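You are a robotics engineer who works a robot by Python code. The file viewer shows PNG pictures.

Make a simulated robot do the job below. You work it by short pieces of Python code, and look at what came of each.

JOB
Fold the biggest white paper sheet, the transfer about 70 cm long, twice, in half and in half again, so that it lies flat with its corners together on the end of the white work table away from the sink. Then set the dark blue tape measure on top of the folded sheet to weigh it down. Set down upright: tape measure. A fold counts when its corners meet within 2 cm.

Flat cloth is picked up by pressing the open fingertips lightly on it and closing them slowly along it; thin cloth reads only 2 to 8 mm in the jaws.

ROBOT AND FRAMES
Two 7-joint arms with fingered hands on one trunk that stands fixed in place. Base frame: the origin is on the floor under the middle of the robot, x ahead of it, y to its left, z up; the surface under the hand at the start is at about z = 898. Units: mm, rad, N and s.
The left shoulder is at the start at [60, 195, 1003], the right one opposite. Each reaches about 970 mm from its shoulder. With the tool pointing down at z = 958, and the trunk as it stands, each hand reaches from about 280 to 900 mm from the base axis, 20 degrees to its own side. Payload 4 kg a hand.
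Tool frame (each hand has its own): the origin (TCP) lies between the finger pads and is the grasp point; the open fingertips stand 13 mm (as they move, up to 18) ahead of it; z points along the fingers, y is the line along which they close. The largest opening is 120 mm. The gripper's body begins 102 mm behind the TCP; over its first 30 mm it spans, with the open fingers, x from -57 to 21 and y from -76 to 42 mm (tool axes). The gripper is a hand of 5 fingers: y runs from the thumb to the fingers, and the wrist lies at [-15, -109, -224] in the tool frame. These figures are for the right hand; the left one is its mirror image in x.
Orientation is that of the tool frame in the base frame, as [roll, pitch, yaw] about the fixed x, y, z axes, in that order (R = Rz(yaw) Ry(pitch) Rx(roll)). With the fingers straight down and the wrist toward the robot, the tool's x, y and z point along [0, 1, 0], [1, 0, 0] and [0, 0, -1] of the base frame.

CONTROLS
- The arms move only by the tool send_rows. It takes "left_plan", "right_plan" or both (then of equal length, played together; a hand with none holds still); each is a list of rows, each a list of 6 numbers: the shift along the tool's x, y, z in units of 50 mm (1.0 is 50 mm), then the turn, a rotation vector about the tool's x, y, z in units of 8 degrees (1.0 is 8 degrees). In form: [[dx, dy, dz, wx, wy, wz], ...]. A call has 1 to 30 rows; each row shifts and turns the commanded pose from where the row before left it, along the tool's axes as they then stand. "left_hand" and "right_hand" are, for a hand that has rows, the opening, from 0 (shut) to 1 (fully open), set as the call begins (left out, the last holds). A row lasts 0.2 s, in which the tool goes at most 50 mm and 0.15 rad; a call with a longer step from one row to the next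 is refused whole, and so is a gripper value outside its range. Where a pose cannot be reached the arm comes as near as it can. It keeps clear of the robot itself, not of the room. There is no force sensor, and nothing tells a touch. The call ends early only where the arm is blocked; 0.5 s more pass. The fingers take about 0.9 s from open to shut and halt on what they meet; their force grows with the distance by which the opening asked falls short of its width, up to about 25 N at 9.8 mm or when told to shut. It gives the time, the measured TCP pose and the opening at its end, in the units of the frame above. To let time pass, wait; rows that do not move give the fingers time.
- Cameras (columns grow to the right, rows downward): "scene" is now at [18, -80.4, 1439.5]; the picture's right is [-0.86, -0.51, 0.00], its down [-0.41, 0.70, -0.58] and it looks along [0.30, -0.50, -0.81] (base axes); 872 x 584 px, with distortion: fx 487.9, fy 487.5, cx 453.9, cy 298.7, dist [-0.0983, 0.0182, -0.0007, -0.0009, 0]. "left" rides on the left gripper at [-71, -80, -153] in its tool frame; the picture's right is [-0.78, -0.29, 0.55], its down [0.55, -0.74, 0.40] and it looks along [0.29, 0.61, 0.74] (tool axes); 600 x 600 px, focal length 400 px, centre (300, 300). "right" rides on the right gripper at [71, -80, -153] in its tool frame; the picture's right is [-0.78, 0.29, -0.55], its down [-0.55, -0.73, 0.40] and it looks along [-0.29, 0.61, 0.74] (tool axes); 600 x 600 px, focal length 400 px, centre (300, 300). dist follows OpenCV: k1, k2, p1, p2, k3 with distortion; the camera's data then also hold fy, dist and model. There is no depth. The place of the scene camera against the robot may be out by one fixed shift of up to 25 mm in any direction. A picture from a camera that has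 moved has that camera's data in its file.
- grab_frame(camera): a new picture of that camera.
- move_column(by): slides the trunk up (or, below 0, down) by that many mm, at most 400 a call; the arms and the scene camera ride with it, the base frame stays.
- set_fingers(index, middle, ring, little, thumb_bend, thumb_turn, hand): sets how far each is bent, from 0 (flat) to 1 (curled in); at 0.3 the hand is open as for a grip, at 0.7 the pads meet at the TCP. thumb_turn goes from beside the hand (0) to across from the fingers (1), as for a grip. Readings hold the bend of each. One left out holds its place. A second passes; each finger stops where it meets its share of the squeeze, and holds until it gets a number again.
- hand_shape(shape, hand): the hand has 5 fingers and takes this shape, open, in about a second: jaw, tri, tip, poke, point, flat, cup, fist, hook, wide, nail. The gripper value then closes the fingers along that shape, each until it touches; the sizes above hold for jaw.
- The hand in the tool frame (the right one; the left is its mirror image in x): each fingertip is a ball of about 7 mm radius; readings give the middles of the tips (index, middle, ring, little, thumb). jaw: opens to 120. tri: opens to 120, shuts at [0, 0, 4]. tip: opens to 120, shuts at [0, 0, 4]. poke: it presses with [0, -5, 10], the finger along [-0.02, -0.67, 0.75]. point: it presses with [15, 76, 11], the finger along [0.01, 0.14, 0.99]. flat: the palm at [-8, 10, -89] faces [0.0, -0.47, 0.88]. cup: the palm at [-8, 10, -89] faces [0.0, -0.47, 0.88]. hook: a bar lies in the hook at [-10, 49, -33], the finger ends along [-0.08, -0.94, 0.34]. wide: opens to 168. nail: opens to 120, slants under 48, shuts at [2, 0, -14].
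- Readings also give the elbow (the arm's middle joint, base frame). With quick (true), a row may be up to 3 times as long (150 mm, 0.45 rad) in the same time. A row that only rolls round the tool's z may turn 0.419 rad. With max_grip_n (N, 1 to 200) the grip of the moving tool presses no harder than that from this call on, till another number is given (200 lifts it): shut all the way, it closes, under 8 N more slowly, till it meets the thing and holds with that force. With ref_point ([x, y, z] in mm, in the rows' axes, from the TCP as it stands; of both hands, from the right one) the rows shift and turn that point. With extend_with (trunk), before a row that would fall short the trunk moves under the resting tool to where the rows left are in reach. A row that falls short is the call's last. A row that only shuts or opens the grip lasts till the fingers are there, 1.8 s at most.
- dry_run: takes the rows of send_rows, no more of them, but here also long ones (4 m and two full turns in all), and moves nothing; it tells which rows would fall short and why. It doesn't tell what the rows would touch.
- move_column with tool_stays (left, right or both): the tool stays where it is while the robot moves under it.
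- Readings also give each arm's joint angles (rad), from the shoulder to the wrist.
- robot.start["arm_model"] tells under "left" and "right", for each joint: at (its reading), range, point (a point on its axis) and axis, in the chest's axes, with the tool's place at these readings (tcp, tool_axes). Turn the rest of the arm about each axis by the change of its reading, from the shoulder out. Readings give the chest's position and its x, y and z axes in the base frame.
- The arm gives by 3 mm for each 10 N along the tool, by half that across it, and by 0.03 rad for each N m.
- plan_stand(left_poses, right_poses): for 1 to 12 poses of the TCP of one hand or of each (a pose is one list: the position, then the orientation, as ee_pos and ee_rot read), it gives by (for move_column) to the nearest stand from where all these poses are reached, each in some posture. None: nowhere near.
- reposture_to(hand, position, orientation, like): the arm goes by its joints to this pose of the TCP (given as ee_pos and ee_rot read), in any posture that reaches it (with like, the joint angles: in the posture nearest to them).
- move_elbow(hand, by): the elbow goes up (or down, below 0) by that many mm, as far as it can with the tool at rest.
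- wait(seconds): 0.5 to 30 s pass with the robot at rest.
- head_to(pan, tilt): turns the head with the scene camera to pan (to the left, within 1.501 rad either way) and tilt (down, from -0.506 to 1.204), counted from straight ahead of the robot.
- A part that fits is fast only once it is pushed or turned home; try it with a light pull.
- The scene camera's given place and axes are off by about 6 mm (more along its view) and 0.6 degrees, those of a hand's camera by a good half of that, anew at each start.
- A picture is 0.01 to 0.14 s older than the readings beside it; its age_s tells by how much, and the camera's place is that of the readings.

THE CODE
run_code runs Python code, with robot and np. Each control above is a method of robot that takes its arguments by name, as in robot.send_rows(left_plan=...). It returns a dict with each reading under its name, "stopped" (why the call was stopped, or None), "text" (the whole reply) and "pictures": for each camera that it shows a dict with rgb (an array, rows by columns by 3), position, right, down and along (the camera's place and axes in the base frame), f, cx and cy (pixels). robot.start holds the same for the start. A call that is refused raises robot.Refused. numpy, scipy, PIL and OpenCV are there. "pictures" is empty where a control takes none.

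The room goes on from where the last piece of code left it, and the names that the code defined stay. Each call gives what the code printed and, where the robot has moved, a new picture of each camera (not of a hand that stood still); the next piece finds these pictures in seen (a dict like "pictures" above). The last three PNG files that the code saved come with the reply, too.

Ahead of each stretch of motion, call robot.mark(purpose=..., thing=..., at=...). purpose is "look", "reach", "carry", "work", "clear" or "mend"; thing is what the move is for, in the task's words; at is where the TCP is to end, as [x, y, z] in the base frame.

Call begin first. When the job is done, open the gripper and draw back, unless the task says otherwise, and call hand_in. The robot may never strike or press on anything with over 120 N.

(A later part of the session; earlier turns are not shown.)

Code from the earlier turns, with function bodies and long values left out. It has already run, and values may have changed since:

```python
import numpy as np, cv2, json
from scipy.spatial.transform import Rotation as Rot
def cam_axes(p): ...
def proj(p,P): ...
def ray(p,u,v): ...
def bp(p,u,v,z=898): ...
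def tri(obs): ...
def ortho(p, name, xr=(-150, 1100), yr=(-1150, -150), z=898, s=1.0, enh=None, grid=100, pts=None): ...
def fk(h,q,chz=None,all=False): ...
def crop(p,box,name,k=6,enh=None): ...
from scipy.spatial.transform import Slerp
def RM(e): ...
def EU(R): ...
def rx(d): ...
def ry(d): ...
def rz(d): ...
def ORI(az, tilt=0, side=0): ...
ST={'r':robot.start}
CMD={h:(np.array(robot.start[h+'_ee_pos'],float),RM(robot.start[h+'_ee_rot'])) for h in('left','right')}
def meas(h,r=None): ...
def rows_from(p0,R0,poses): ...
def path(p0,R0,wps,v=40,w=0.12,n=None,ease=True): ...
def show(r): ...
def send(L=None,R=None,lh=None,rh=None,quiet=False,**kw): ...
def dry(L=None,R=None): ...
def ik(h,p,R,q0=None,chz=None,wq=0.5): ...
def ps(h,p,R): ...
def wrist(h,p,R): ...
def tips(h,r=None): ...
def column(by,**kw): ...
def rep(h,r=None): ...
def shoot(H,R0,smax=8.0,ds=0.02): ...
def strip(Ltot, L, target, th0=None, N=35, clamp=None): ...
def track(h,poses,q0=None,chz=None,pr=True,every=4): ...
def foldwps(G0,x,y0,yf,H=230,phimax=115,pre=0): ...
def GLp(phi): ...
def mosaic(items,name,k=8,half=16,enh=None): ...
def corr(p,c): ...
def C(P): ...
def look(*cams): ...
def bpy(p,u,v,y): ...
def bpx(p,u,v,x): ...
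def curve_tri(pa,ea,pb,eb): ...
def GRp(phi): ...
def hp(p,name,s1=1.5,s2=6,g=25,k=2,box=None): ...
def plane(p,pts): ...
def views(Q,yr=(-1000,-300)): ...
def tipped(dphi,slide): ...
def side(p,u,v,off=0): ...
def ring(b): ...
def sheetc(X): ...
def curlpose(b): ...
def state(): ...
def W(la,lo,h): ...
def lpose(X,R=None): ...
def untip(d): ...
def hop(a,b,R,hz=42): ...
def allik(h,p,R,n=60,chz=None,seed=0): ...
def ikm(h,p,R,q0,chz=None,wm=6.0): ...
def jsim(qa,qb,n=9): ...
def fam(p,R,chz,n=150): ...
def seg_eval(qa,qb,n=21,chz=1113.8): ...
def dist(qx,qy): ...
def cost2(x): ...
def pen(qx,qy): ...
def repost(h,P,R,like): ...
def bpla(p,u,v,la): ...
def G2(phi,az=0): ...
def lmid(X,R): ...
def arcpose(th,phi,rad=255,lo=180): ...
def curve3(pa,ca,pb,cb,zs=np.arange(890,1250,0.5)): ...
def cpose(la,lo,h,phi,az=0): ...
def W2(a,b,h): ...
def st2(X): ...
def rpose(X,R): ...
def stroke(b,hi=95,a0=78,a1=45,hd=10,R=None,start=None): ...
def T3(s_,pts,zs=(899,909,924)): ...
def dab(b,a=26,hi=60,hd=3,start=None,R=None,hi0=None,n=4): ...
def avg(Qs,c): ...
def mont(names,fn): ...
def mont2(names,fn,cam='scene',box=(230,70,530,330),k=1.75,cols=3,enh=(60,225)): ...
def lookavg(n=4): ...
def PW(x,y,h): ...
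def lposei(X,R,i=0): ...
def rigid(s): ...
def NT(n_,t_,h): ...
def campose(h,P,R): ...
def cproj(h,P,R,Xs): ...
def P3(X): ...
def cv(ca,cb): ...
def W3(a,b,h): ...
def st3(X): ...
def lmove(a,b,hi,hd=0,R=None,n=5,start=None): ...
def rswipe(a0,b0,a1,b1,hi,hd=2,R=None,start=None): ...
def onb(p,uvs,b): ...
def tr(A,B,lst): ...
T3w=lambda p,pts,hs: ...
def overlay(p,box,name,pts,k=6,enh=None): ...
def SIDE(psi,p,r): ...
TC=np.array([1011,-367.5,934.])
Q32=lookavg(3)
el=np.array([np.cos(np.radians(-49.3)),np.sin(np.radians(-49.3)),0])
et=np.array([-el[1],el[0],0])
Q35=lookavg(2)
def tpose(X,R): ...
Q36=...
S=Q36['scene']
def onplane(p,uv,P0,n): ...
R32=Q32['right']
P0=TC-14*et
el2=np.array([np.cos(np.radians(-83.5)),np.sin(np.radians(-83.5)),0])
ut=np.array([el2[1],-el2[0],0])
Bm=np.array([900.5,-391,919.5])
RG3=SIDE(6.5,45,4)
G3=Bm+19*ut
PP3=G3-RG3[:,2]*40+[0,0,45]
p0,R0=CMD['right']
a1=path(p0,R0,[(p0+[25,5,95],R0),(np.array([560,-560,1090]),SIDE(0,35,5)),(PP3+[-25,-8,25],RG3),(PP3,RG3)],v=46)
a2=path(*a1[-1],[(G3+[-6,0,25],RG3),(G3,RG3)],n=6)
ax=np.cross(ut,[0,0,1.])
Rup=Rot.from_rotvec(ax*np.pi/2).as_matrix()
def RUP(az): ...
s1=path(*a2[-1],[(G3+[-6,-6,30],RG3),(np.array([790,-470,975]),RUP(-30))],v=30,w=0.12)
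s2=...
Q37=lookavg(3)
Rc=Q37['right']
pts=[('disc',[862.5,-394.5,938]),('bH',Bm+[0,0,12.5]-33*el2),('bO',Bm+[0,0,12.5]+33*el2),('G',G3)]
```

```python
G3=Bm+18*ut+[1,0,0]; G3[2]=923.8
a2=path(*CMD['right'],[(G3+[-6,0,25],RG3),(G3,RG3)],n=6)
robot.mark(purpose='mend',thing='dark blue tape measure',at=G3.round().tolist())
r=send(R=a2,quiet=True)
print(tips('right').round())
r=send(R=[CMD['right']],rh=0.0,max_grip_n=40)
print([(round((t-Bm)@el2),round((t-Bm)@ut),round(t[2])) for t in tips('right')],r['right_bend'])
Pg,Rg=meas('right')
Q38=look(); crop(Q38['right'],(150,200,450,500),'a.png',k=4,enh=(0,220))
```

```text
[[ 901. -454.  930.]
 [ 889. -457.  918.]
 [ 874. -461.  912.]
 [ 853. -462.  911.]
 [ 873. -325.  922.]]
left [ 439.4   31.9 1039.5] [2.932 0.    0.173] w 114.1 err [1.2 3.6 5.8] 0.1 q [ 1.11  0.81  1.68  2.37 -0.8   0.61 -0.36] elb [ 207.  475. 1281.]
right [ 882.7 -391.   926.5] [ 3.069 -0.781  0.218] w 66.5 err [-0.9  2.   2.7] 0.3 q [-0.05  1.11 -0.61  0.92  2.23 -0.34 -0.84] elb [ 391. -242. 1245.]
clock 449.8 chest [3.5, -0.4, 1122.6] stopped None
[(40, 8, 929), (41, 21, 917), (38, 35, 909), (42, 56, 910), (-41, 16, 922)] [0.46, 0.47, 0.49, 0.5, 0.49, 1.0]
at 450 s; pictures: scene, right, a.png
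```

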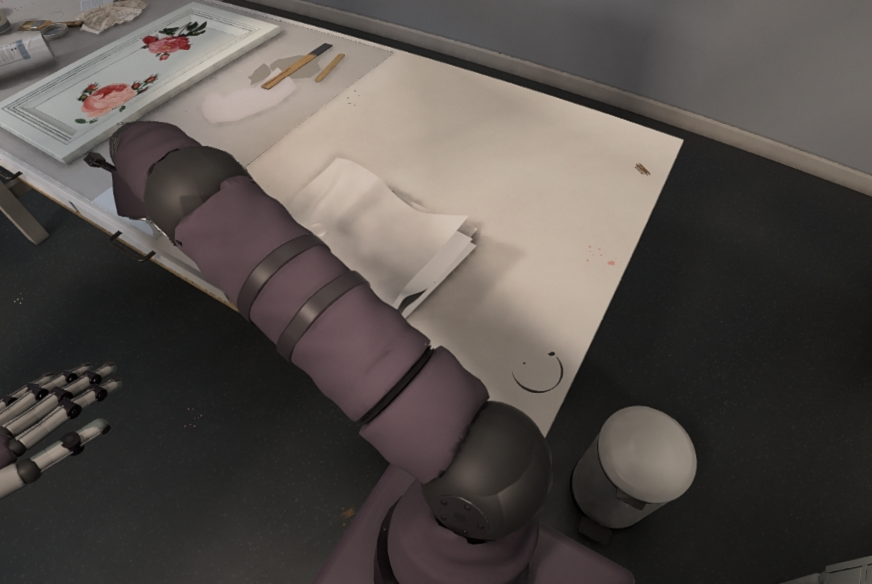

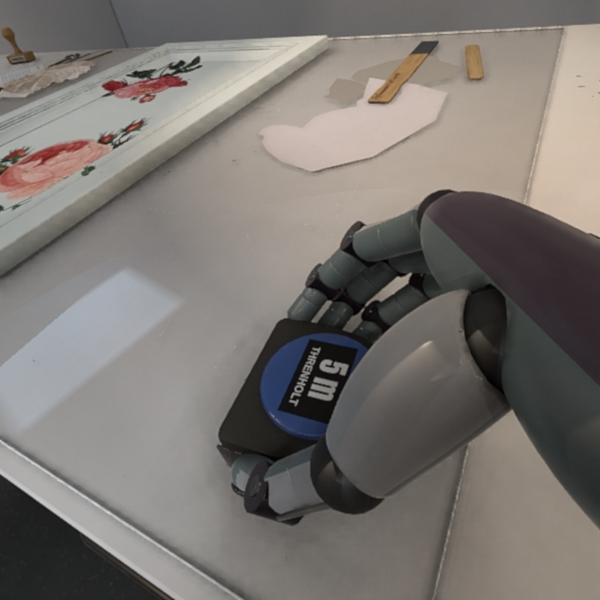

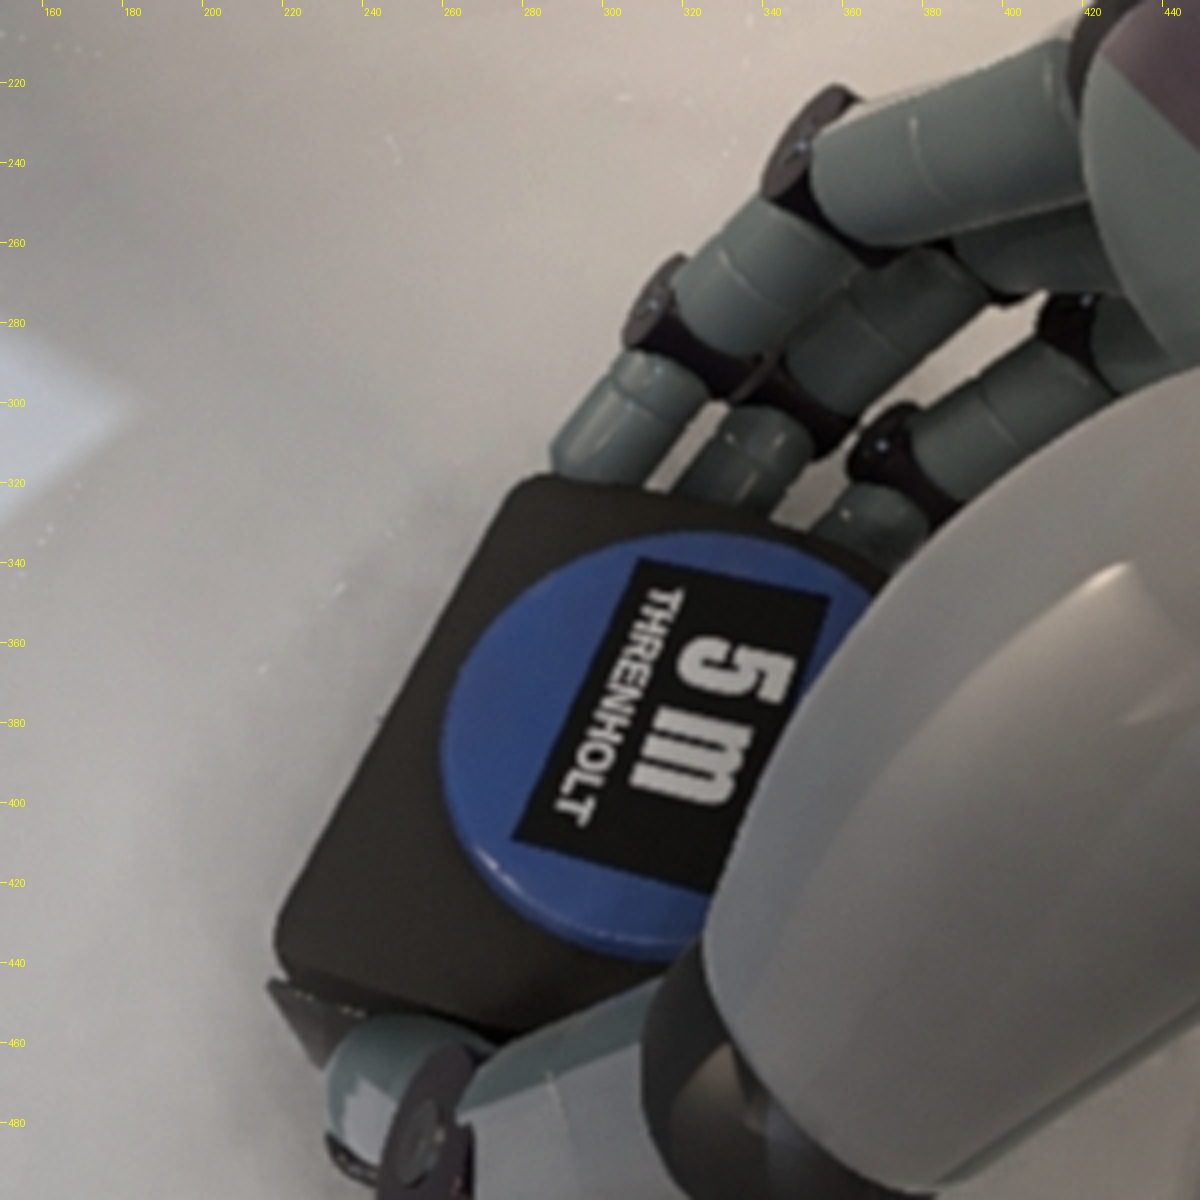

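```python
tb=Rg.T@(np.array([Bm[0],Bm[1],917.5])-Pg); tup=Rg.T@ut; tel=Rg.T@el2; print(tb,tup)
PARK=np.array([230,-785,898.])
RP=RUP(-80); print(RP@tup)
s0=path(*CMD['right'],[(G3+[-4,-4,18],RG3),(G3+[-25,-30,34],RG3)],n=4)
RA=rz(-22)@RG3
s1=path(*s0[-1],[(np.array([775,-590,962]),rz(-12)@RG3),(np.array([670,-735,962]),RA)],v=42)
s2=path(*s1[-1],[(np.array([450,-790,970]),Slerp([0,1],Rot.from_matrix([RA,RP]))(0.55).as_matrix()),tpose(PARK+[25,0,45],RP),tpose(PARK+[0,0,16],RP)],v=40,w=0.12)
print(len(s0),len(s1),len(s2)); t=dry(R=s0+s1+s2); print(t)
if t.startswith('every'):
    robot.mark(purpose='mend',thing='dark blue tape measure',at=tpose(PARK,RP)[0].round().tolist())
    r=send(R=s0,quiet=True); print(r['right_width'],r['right_fingertips'])
    r=robot.wait(seconds=1.5); ST['r']=r; print(r['right_width'],r['right_fingertips'])
    Q39=look(); crop(Q39['right'],(150,200,450,500),'a.png',k=4,enh=(0,220))
```

```text
[ 6.00662128  2.48865139 18.85648735] [-0.70633162 -0.05330755 -0.70587105]
[-0.00239039  0.00354527  0.99999086]
4 10 16
every row is in reach
right fingertips at the last pose, as now bent (base frame): [[247.0, -824.0, 926.0], [236.0, -826.0, 939.0], [227.0, -826.0, 953.0], [228.0, -828.0, 973.0], [226.0, -745.0, 933.0]]
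65.5 [[5.4, 42.7, 5.4], [-10.7, 42.0, 3.7], [-27.4, 38.5, 0.0], [-41.6, 40.8, -15.2], [-0.6, -38.5, 3.9]]
65.5 [[5.4, 42.7, 5.4], [-10.7, 42.0, 3.7], [-27.4, 38.5, 0.0], [-41.6, 40.8, -15.2], [-0.6, -38.5, 3.9]]
at 453 s; pictures: scene, right, a.png
```

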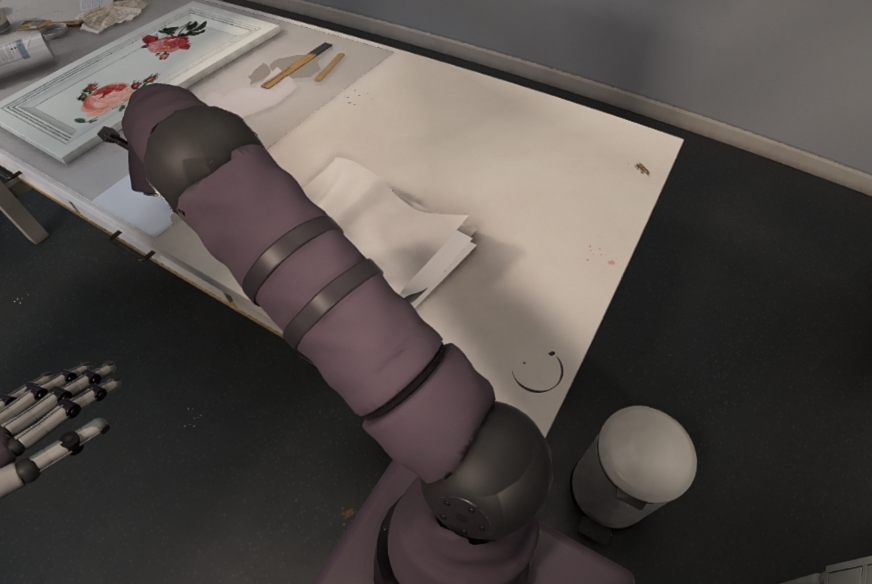

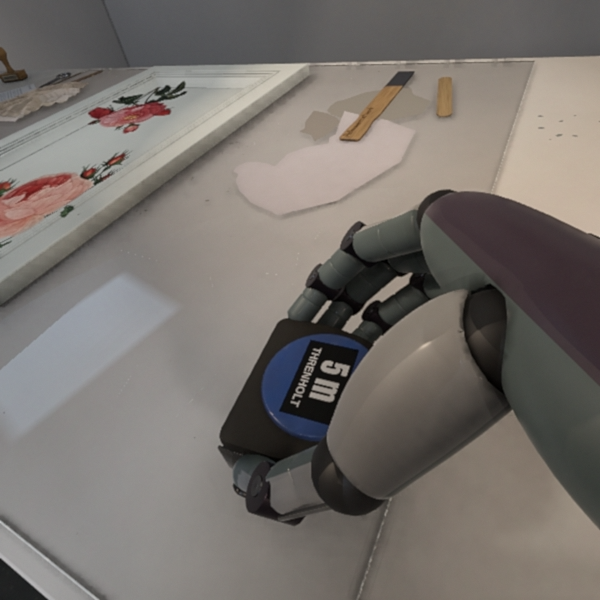

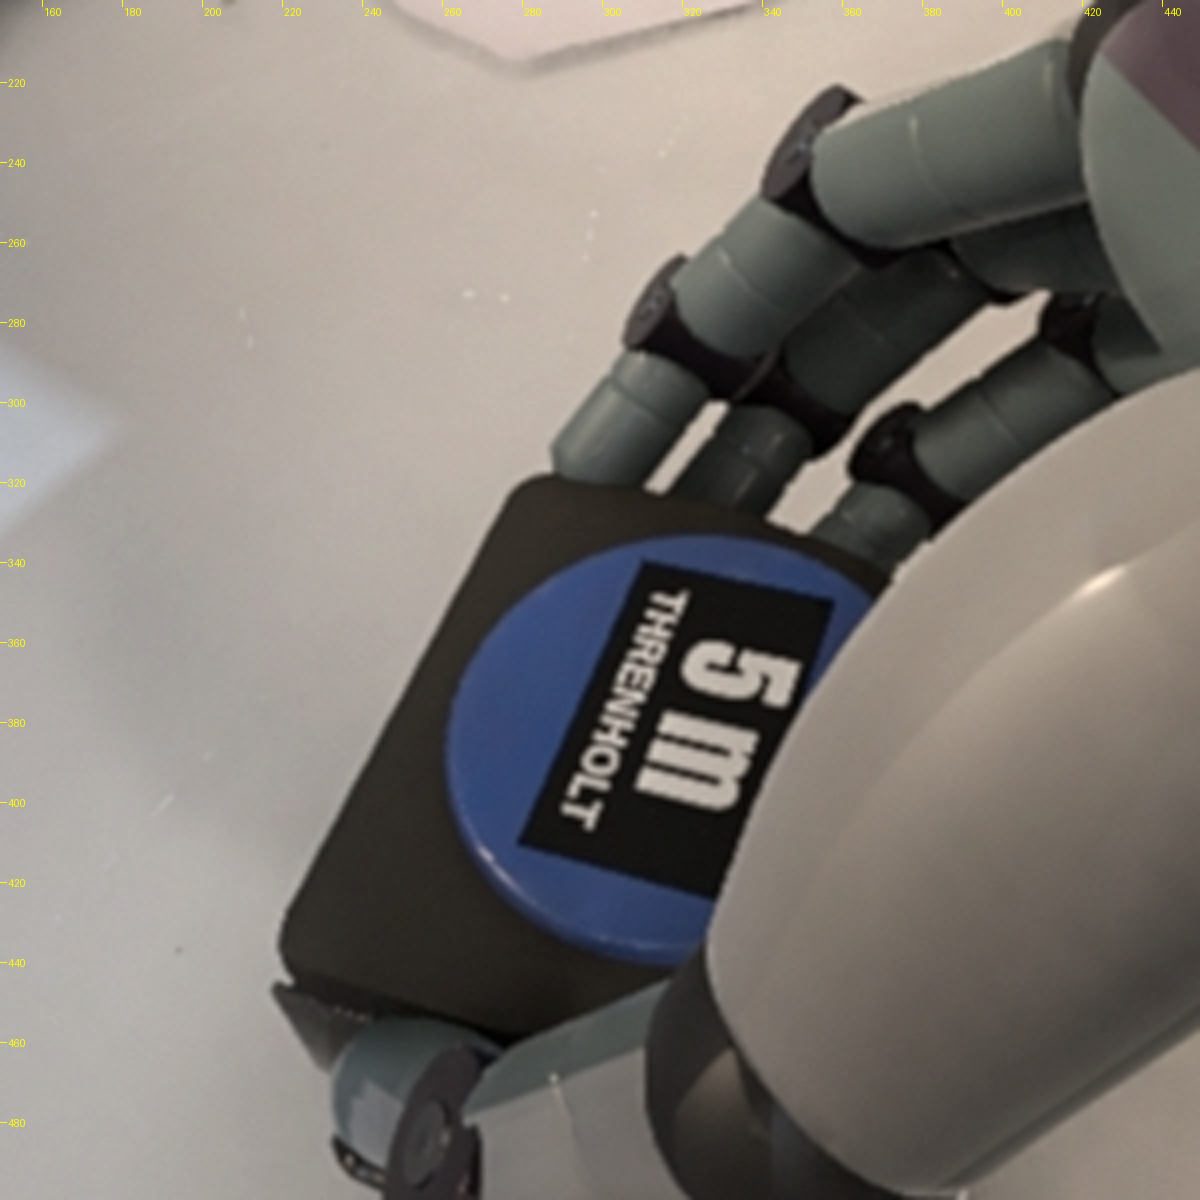

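```python
r=send(R=s1+s2)
print(r['right_fingertips'])
Q40=lookavg(2); crop(Q40['right'],(150,200,450,500),'a.png',k=4,enh=(0,220))
p,R=meas('right'); print(p+R@tb,R@tup,R@tel,tips('right').round())
```

```text
left [ 439.1   30.1 1040. ] [ 2.932e+00 -1.000e-03  1.740e-01] w 114.1 err [0.9 1.8 6.3] 0.1 q [ 1.1   0.81  1.67  2.37 -0.8   0.61 -0.36] elb [ 206.  476. 1283.]
right [ 236.2 -783.   936. ] [-3.072  0.784  0.277] w 64.8 err [-2.3 -1.6  4.3] 0.2 q [ 0.7   0.52 -0.43  1.44  1.94 -0.83 -2.28] elb [ 207. -428. 1347.]
clock 459.5 chest [1.5, -0.4, 1123.6] stopped None
[[6.4, 42.8, 4.9], [-10.9, 42.4, 5.5], [-26.9, 38.8, 0.0], [-41.6, 40.8, -15.2], [0.8, -37.6, 4.2]]
[ 227.71760253 -786.62945951  918.31622334] [-0.00141883  0.00385361  0.99999157] [ 0.17527336 -0.98451151  0.00404264] [[ 247. -824.  926.]
 [ 235. -827.  938.]
 [ 227. -826.  953.]
 [ 228. -829.  974.]
 [ 225. -747.  934.]]
at 460 s; pictures: scene, right, a.png
```

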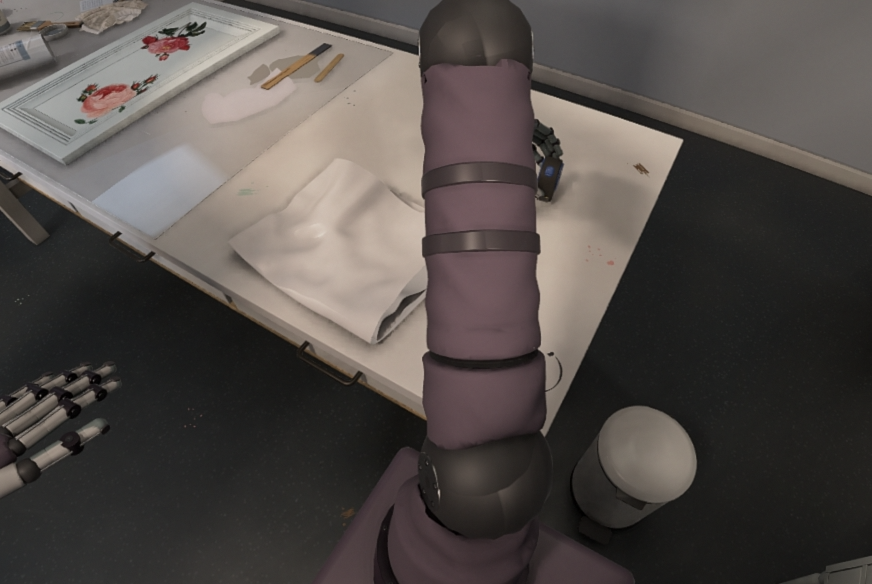

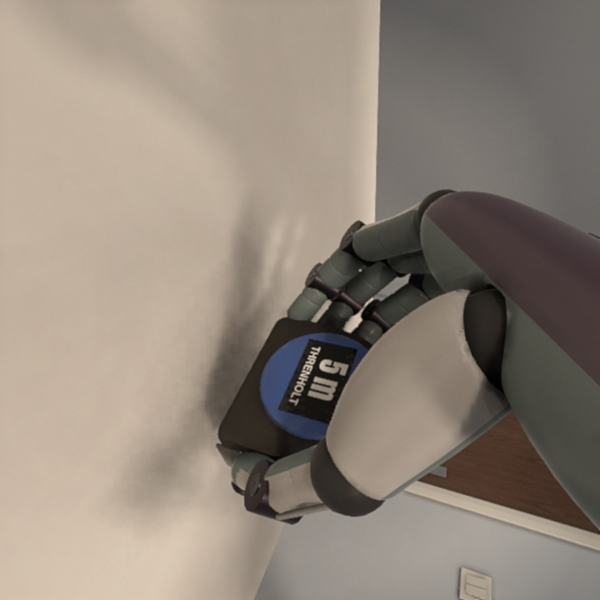

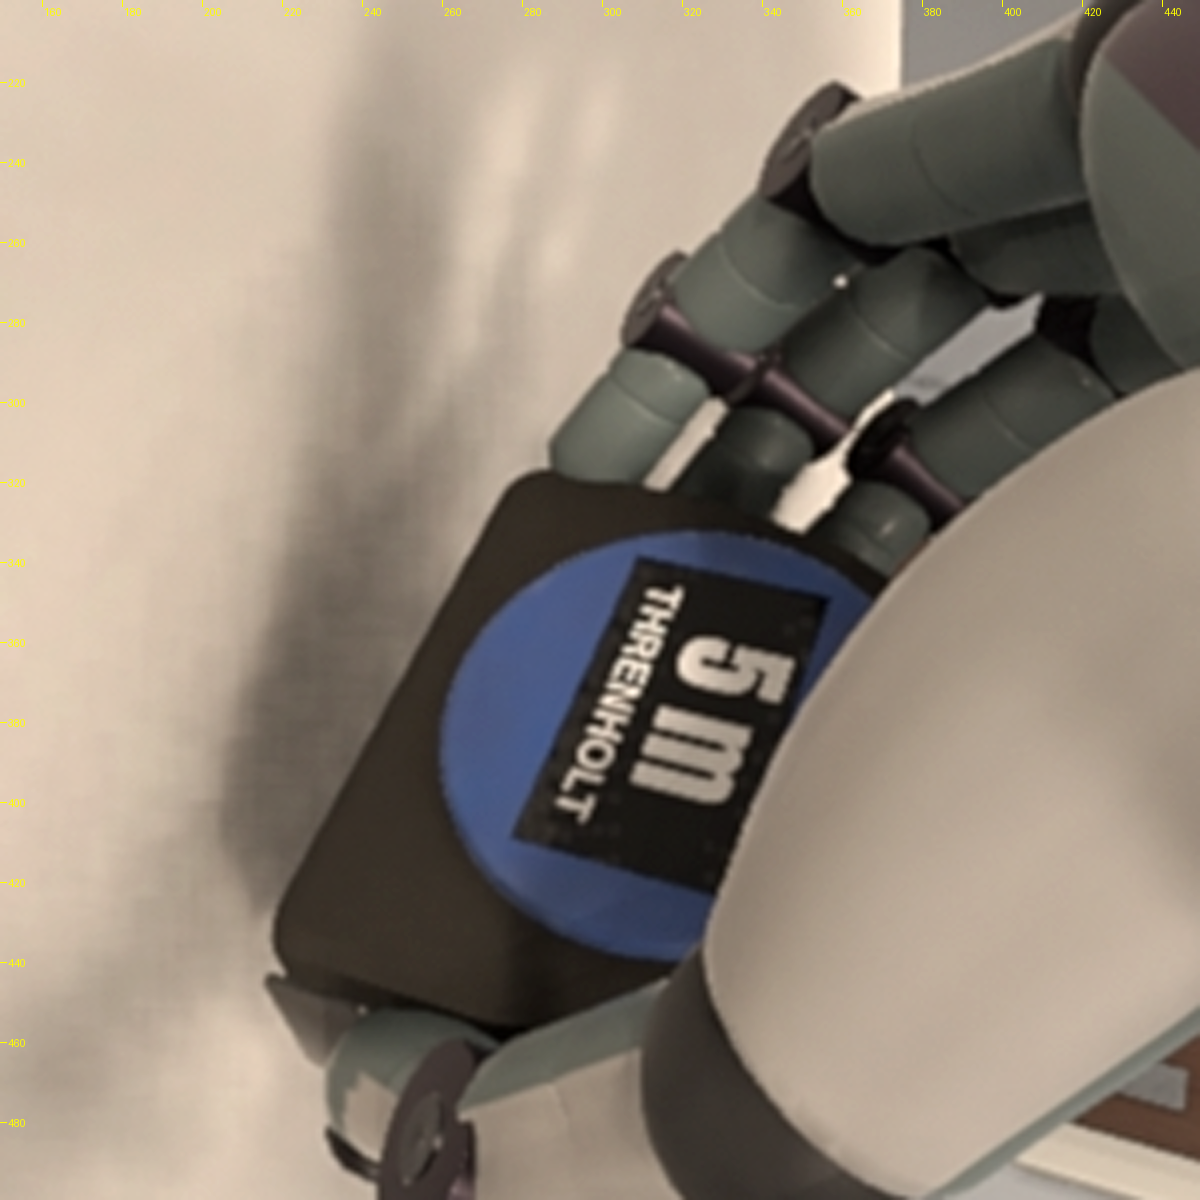

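```python
p0,R0=CMD['right']
dn=path(p0,R0,[(p0+[0,0,-14],R0),(p0+[0,0,-20.8],R0)],n=5)
r=send(R=dn,quiet=True); p,R=meas('right'); print(p+R@tb,r['right_width'])
TP=p+R@tb; TPel=R@tel
robot.mark(purpose='clear',thing='dark blue tape measure',at=(p0-R0[:,2]*70+[0,0,40]).round().tolist())
r=send(R=[CMD['right']],rh=0.64,quiet=True); print(r['right_width'])
p0,R0=CMD['right']
up=path(p0,R0,[(p0-R0[:,2]*45+[0,0,12],R0),(p0-R0[:,2]*75+[0,20,75],R0)],v=30)
r=send(R=up)
Q41=lookavg(2)
```

```text
[ 228.95519908 -786.27819945  899.75638285] 64.6
110.2
left [ 439.1   30.5 1040. ] [2.932 0.    0.173] w 114.1 err [0.9 2.2 6.3] 0.1 q [ 1.1   0.81  1.67  2.37 -0.8   0.61 -0.36] elb [ 206.  476. 1283.]
right [ 290.3 -754.2 1039.3] [-3.071  0.782  0.276] w 105.7 err [-0.4 -2.   0.4] 0.1 q [ 0.59  0.38 -0.36  1.37  1.99 -1.06 -2.45] elb [ 189. -402. 1382.]
clock 464.2 chest [1.5, 0.0, 1123.6] stopped None
at 464 s; pictures: scene, right
```

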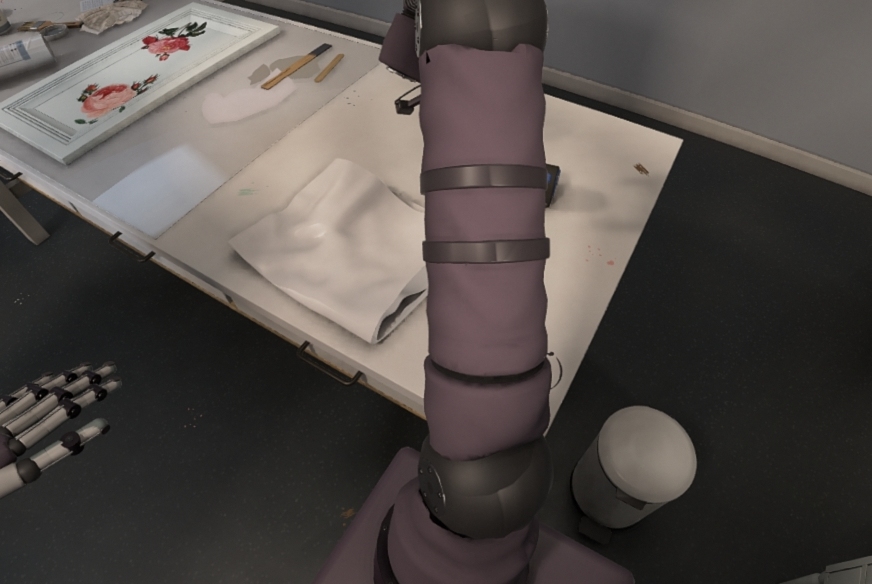

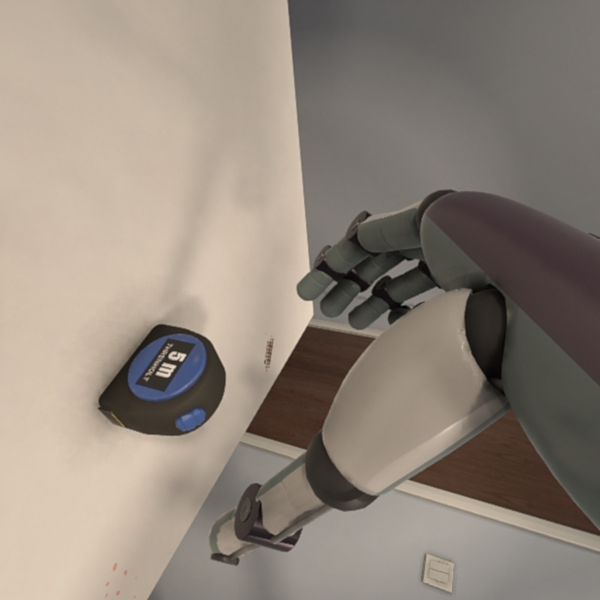

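```python
S=Q41['scene']
T3w(S,[('F',(375,343)),('K',(230,243)),('nearopen',(338,157.5))],(3,10,34))
T3w(Q36['scene'],[('B1c',(475,249)),('T1c',(477,231)),('B2c',(467,218))],(7,21,66))
for az,ti in [(-11,17),(0,17),(8,17),(15,17)]:
    R=ORI(az,ti)
    pr=path(*CMD['right'],[(np.array([200,-600,1050]),ORI(-10,10)),rpose(W3(70,410,60),R),rpose(W3(70,385,18),R),rpose(W3(70,315,12),R),rpose(W3(45,315,5),R)],v=45)
    o=track('right',pr,pr=False); print(az,o[-1][0].round(2),o[-6][0].round(2),'e',round(max(x[1] for x in o)),o[-6][2][3].round(),dry(R=pr).split('\n')[0][:200])
```

```text
F [[9.0, 352.0, 3.0], [6.0, 356.0, 10.0], [-2.0, 368.0, 34.0]]
K [[-22.0, 1.0, 3.0], [-24.0, 8.0, 10.0], [-31.0, 34.0, 34.0]]
nearopen [[267.0, -34.0, 3.0], [262.0, -26.0, 10.0], [245.0, 1.0, 34.0]]
B1c [[256.0, 348.0, 7.0], [246.0, 355.0, 21.0], [214.0, 379.0, 66.0]]
T1c [[292.0, 323.0, 7.0], [281.0, 331.0, 21.0], [246.0, 357.0, 66.0]]
B2c [[305.0, 288.0, 7.0], [294.0, 297.0, 21.0], [259.0, 325.0, 66.0]]
-11 [-0.44 -0.84 -1.92  2.54  1.28  0.24 -2.97] [-0.36 -1.44 -1.15  2.54  1.68 -1.07 -2.97] e 112 [-253. -361. 1129.] right hand would fall short: row 10, 11, 12, 13, 14, 15, 21, 22, 23, 24 (row 10: joint 1, 7 at its end (1 is at the shoulder); short by 14.0 mm and 0.105 rad; the last pose is in reach with the trunk 
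0 [-0.46 -0.69 -1.9   2.54  1.24  0.33 -2.97] [-0.44 -1.44 -1.11  2.54  1.66 -1.14 -2.97] e 121 [-241. -382. 1123.] right hand would fall short: row 10, 11, 12, 13, 14, 15, 21, 22, 23, 24 (row 10: joint 1, 7 at its end (1 is at the shoulder); short by 13.0 mm and 0.087 rad; another posture of the arm reaches the la
8 [-0.43 -0.75 -1.7   2.52  0.67  0.25 -2.38] [-0.49 -1.44 -1.08  2.54  1.64 -1.18 -2.97] e 131 [-231. -397. 1119.] right hand would fall short: row 9, 10, 11, 12, 13, 14, 15, 20, 21, 22, 23 (row 9: joint 1, 7 at its end (1 is at the shoulder); short by 5.0 mm and 0.035 rad; another posture of the arm reaches the l
15 [-0.51 -0.68 -1.74  2.44  0.56  0.38 -2.3 ] [-0.54 -1.44 -1.08  2.54  1.61 -1.22 -2.97] e 144 [-221. -410. 1114.] right hand would fall short: row 10, 11, 12, 13, 14, 15, 16, 18, 19, 20, 21, 22, 23 (row 10: joint 1, 7 at its end (1 is at the shoulder); short by 13.0 mm and 0.087 rad; another posture of the arm re
at 464 s; pictures: scene
```

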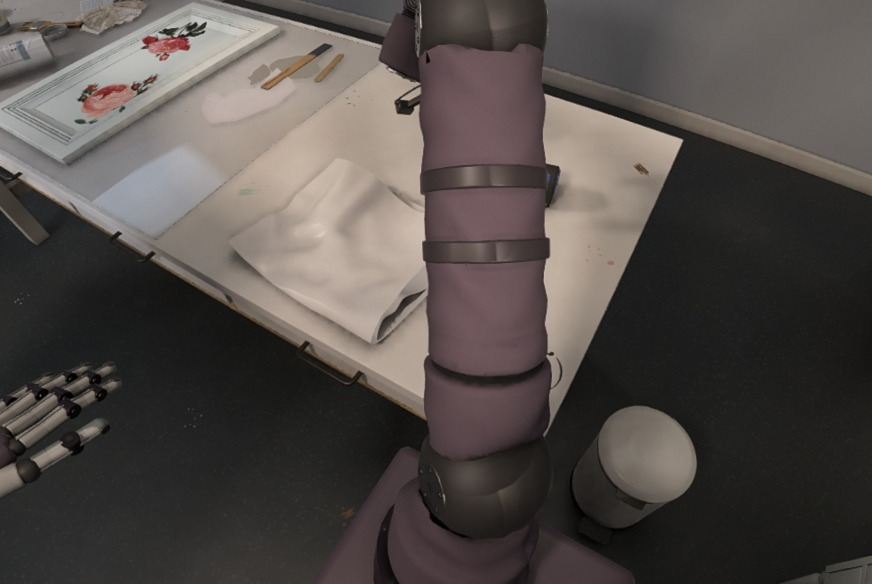

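```python
crop(Q36['scene'],(355,205,490,350),'a.png',k=8,enh=(20,225))
crop(Q35['left'],(330,0,480,170),'b.png',k=7,enh=(60,250))
tr(Q36['scene'],Q35['left'],[('F',(375,343),(449,117))])
```

```text
F [  6.9 356.1   7.7] [[0.3, 0.4], [-0.7, -0.0]]
at 464 s; pictures: a.png, b.png
```

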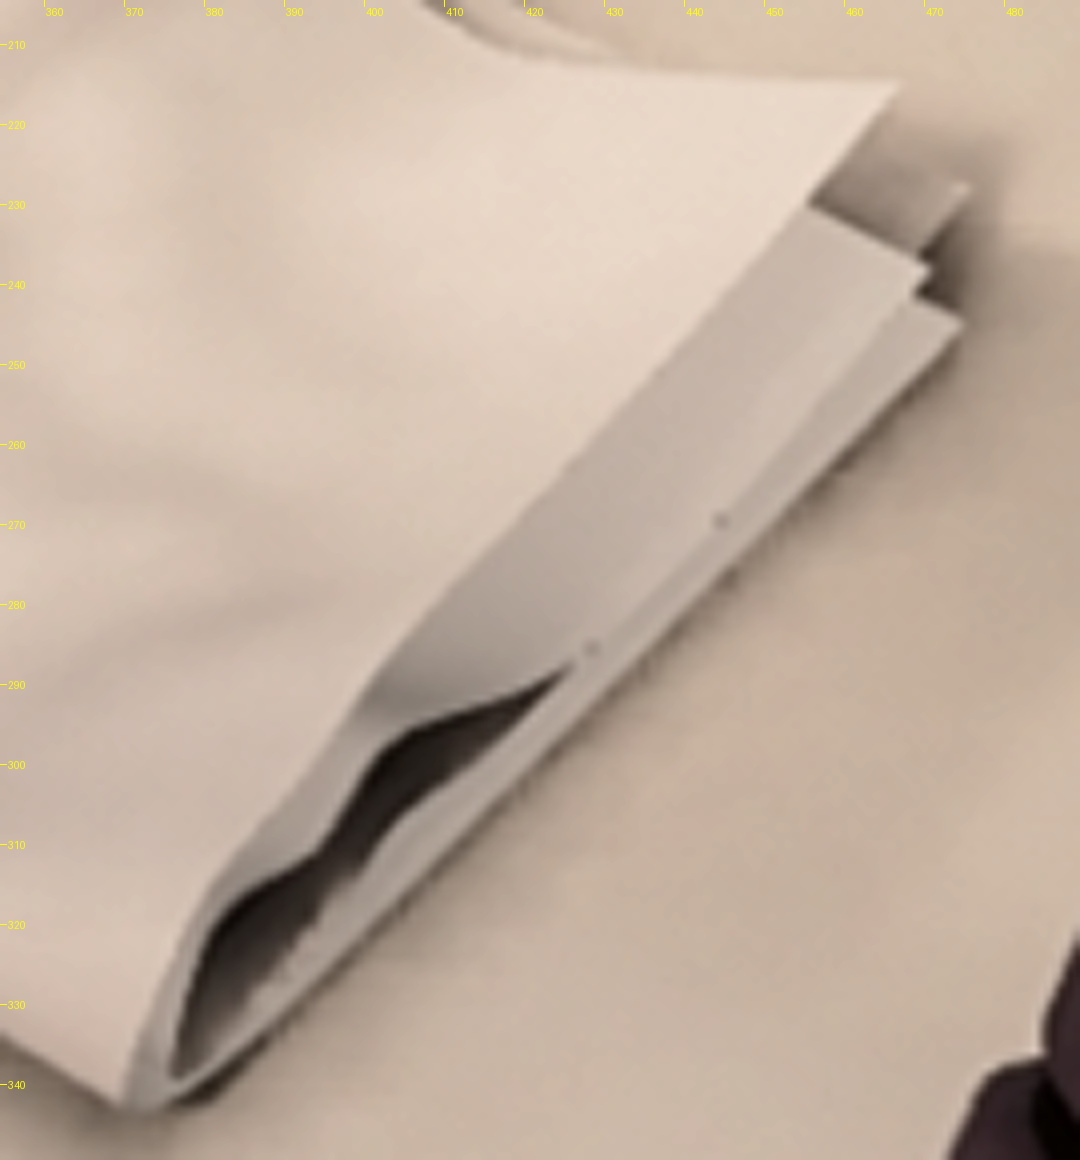

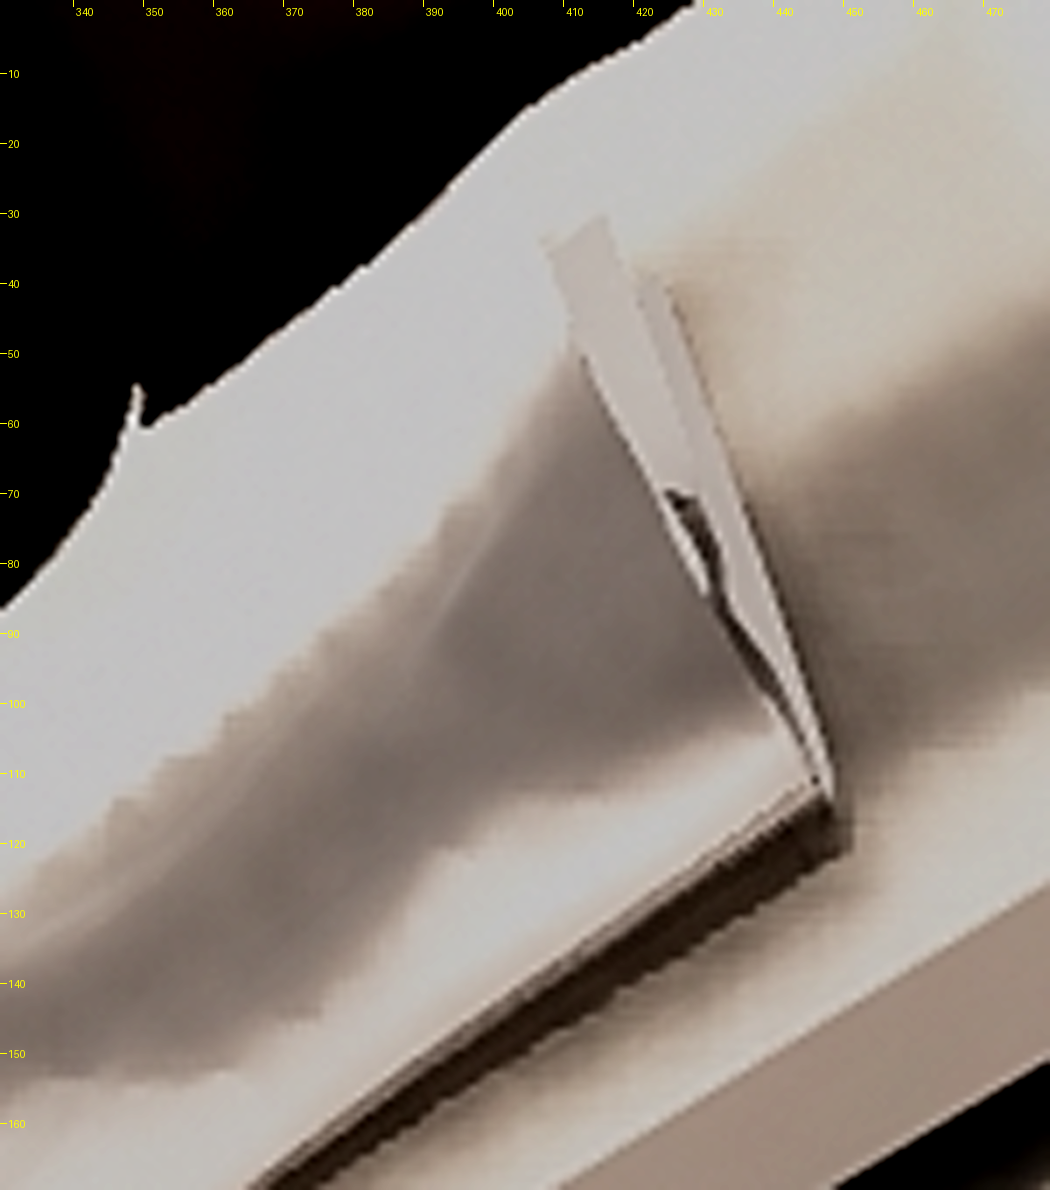

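```python
FR={'o':np.array([660.,-371.]),'az':-95.7}
RT=ORI(10,0); PT=np.array([TP[0]-2,TP[1]+3,1045])
pr=path(*CMD['right'],[(PT,RT)],v=40,w=0.13)
o=track('right',pr,every=2)
print(dry(R=pr).split('\n')[0])
for q0 in ([1.3,.4,0,1.5,1.2,1.2,-2.4],[1.3,.4,0,1.5,0,1.2,-1],[.6,.4,-.4,1.4,2.5,-1,-2.4],[1.3,.4,0,1.5,-1,-1,0]):
    q,e=ik('right',PT,RT,q0,wq=0.05); print(q.round(2),round(e,1),fk('right',q,1123,True)[2][3].round())
```

```text
0 [ 288. -754. 1039.] e 0 [ 0.61  0.36 -0.35  1.4   2.01 -0.99 -2.5 ] elb [ 179. -397. 1388.] wr [ 398. -621. 1220.]
   2 [ 278. -758. 1040.] e 0 [ 0.73  0.23 -0.31  1.51  2.15 -0.74 -2.77] elb [ 139. -389. 1409.] wr [ 344. -627. 1242.]
   4 [ 268. -763. 1041.] e 0 [ 2.05  0.39  1.25  1.52  1.92 -0.84 -2.97] elb [  24. -440. 1377.] wr [ 290. -645. 1259.]
   6 [ 259. -768. 1042.] e 35 [ 2.22  0.8   1.77  1.59  1.52 -1.08 -2.97] elb [ -61. -486. 1285.] wr [ 258. -639. 1253.]
   8 [ 249. -773. 1043.] e 83 [ 2.22  0.91  1.85  1.63  1.44 -1.1  -2.97] elb [ -76. -495. 1254.] wr [ 250. -635. 1245.]
   10 [ 239. -777. 1044.] e 132 [ 2.22  0.98  1.89  1.66  1.4  -1.11 -2.97] elb [ -86. -499. 1231.] wr [ 243. -631. 1239.]
   12 [ 229. -782. 1045.] e 181 [ 2.22  1.06  1.95  1.68  1.37 -1.11 -2.97] elb [ -95. -502. 1208.] wr [ 236. -628. 1236.]
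   13 [ 227. -783. 1045.] e 192 [ 2.22  1.08  1.96  1.69  1.37 -1.12 -2.97] elb [ -97. -502. 1201.] wr [ 233. -628. 1236.]
right hand would fall short: row 6, 7, 8, 9, 10, 11, 12, 13, 14 (row 6: joint 7 at its end (1 is at the shoulder); short by 1.0 mm and 0.07 rad; another posture of the arm reaches the last pose; with extend_with the robot looks for a place from which the rows are in reach)
[ 1.23  0.44 -0.22  0.68  0.69  1.67 -1.51] 0.0 [ 113. -462. 1349.]
[ 1.49  0.41  0.31  0.74  0.4   1.59 -1.43] 0.0 [  84. -462. 1354.]
[ 0.99  0.54 -0.87  0.63  1.12  1.8  -1.58] 0.0 [ 146. -467. 1333.]
[ 1.17  0.4  -0.61  1.02 -2.26 -1.64  1.25] 0.0 [ 104. -451. 1363.]
at 464 s; pictures: scene
```

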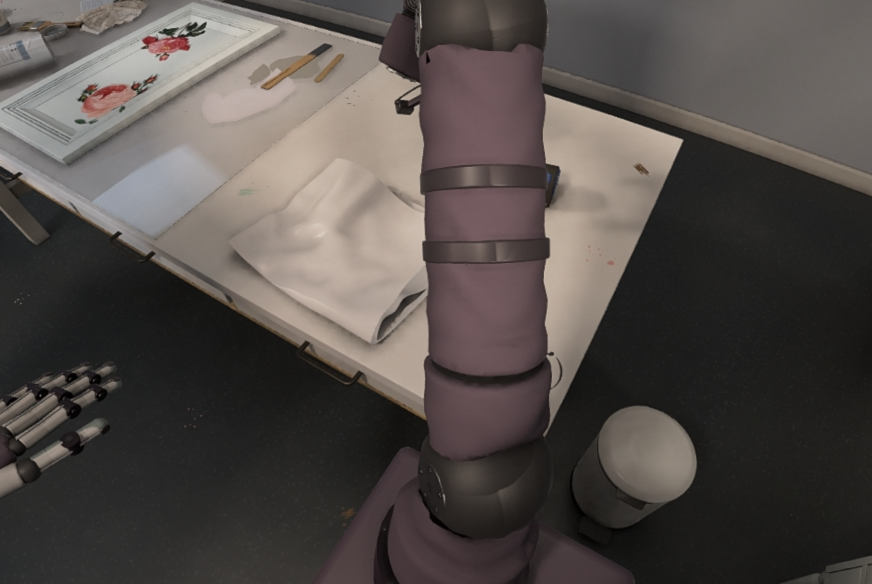

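```python
q0=np.array(ST['r']['right_joint angles']); q1,e=ik('right',PT,RT,[1.3,.4,0,1.5,1.0,1.4,-1.8],wq=0.05); print(q1.round(2))
js=[]
for t in np.linspace(0,1,11):
    P,R,pts=fk('right',q0+(q1-q0)*t,1123.6,True); js.append((P,R))
    T=np.array([P+R@np.array(x) for x in ([6,67,5],[0,-67,1],[-43,69,-18],[71,-80,-153])])
    print(round(t,1),P.round(),T[:,2].round(),pts[3].round())
```

```text
[ 1.28  0.43 -0.12  0.69  0.63  1.65 -1.49]
0.0 [ 287. -753. 1042.] [1031. 1044. 1081. 1104.] [ 188. -398. 1383.]
0.1 [ 320. -830. 1064.] [1068. 1052. 1117. 1121.] [ 183. -407. 1379.]
0.2 [ 354. -887. 1097.] [1113. 1073. 1158. 1143.] [ 177. -414. 1375.]
0.3 [ 387. -922. 1131.] [1155. 1099. 1198. 1165.] [ 170. -422. 1372.]
0.4 [ 413. -936. 1158.] [1187. 1123. 1229. 1184.] [ 163. -429. 1368.]
0.5 [ 426. -931. 1175.] [1204. 1139. 1246. 1201.] [ 155. -436. 1365.]
0.6 [ 424. -914. 1180.] [1206. 1147. 1248. 1217.] [ 146. -442. 1362.]
0.7 [ 402. -888. 1176.] [1196. 1148. 1237. 1234.] [ 137. -448. 1359.]
0.8 [ 360. -856. 1167.] [1180. 1146. 1218. 1255.] [ 128. -453. 1356.]
0.9 [ 300. -822. 1161.] [1165. 1149. 1197. 1282.] [ 118. -457. 1354.]
1.0 [ 227. -783. 1165.] [1160. 1164. 1183. 1318.] [ 107. -462. 1351.]
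at 464 s; pictures: none, as the robot has not moved
```

```python
q1,e=ik('right',PT,RT,[1.3,.4,0,1.3,1.0,1.2,-1.9],chz=1123.6,wq=0.05); print(q1.round(2),e)
for t in np.linspace(0,1,11):
    P,R,pts=fk('right',q0+(q1-q0)*t,1123.6,True)
    T=np.array([P+R@np.array(x) for x in ([6,67,5],[0,-67,1],[-43,69,-18],[71,-80,-153])])
    print(round(t,1),P.round(),T[:,2].round(),pts[3].round())
# rows that pass the wrist on its reachable side
for mid in [ORI(-45,30,20),ORI(-50,40,10),ORI(-55,25,0),ORI(-60,40,0)]:
    pr=path(*CMD['right'],[(np.array([290,-810,1075]),mid),(PT,RT)],v=40,w=0.13)
    print(len(pr),dry(R=pr).split('\n')[0][:160])
```

```text
[ 1.27  0.45 -0.14  0.98  0.65  1.4  -1.69] 1.5814469898978985e-05
0.0 [ 287. -753. 1042.] [1031. 1044. 1081. 1104.] [ 188. -398. 1383.]
0.1 [ 308. -820. 1051.] [1052. 1042. 1102. 1108.] [ 184. -407. 1379.]
0.2 [ 333. -871. 1066.] [1076. 1048. 1124. 1115.] [ 178. -415. 1374.]
0.3 [ 357. -905. 1080.] [1096. 1056. 1142. 1122.] [ 172. -423. 1370.]
0.4 [ 377. -921. 1089.] [1108. 1063. 1153. 1128.] [ 165. -431. 1366.]
0.5 [ 389. -922. 1090.] [1109. 1064. 1154. 1132.] [ 157. -438. 1362.]
0.6 [ 388. -910. 1084.] [1100. 1060. 1145. 1138.] [ 149. -445. 1358.]
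0.7 [ 371. -887. 1071.] [1084. 1051. 1126. 1145.] [ 140. -451. 1354.]
0.8 [ 338. -857. 1057.] [1064. 1043. 1103. 1156.] [ 130. -457. 1350.]
0.9 [ 289. -822. 1047.] [1048. 1038. 1080. 1173.] [ 120. -463. 1347.]
1.0 [ 227. -783. 1045.] [1040. 1044. 1063. 1198.] [ 110. -468. 1344.]
21 right hand would fall short: row 11, 12, 13, 14, 15, 16, 17, 18, 19, 20, 21 (row 11: joint 1, 7 at its end (1 is at the shoulder); short by 2.0 mm and 0.122 rad
21 right hand would fall short: row 12, 13, 14, 15, 16, 17, 18, 19, 20, 21 (row 12: joint 1, 7 at its end (1 is at the shoulder); short by 1.0 mm and 0.122 rad; an
19 right hand would fall short: row 11, 12, 13, 14, 15, 16, 17, 18, 19 (row 11: joint 1, 7 at its end (1 is at the shoulder); short by 1.0 mm and 0.105 rad; anothe
21 every row is in reach
at 464 s; pictures: scene
```

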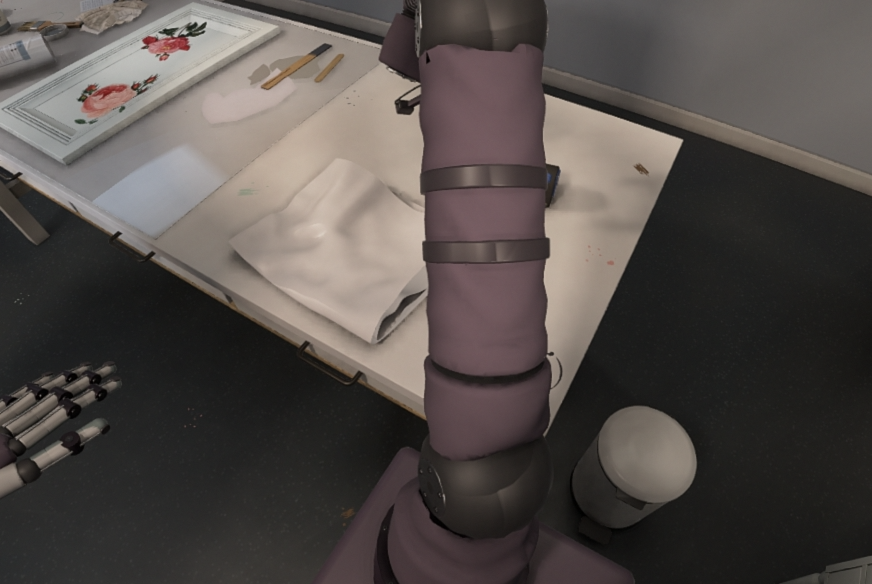

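```python
robot.mark(purpose='reach',thing='dark blue tape measure',at=[float(PT[0]),float(PT[1]),945])
r=repost('right',PT,RT,q1)
RLk=ORI(-95.7,12)
pl=path(*CMD['left'],[lpose(W3(0,262,95),RLk),lpose(W3(26,270,58),RLk)],v=42)
dn=path(*pl[-1],[lpose(W3(29,270,26),RLk),lpose(W3(30,270,-1),RLk)],n=6)
t=dry(L=pl+dn); print(t)
if t.startswith('every'):
    robot.mark(purpose='work',thing='biggest white paper sheet (second crease)',at=dn[-1][0].round().tolist())
    r=send(L=pl+dn,quiet=True)
    print([np.round(st3(t),0) for t in tips('left')])
    Q42=lookavg(3)
    crop(Q42['scene'],(215,120,520,360),'a.png',k=4,enh=(60,225))
```

```text
left [ 439.   30. 1040.] [ 2.932e+00 -1.000e-03  1.740e-01] w 114.1 err [0.8 1.7 6.3] 0.1 q [ 1.1   0.81  1.67  2.37 -0.8   0.61 -0.36] elb [ 208.  474. 1284.]
right [ 227.3 -783.  1045.1] [ 3.141 -0.005  1.746] w 105.7 err [0.3 0.3 0.1] 0.3 q [ 1.25  0.46 -0.18  0.98  0.68  1.41 -1.7 ] elb [ 114. -466. 1344.]
clock 468.7 chest [1.0, -0.5, 1123.1] stopped None
every row is in reach
left fingertips at the last pose, as now bent (base frame): [[368.0, -357.0, 903.0], [389.0, -372.0, 899.0], [413.0, -363.0, 902.0], [438.0, -338.0, 911.0], [338.0, -308.0, 920.0]]
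[array([ 16., 290.,   7.]), array([ 29., 267.,   8.]), array([ 17., 245.,   7.]), array([-11., 223.,  15.]), array([-31., 325.,  24.])]
at 473 s; pictures: scene, right, left, a.png
```

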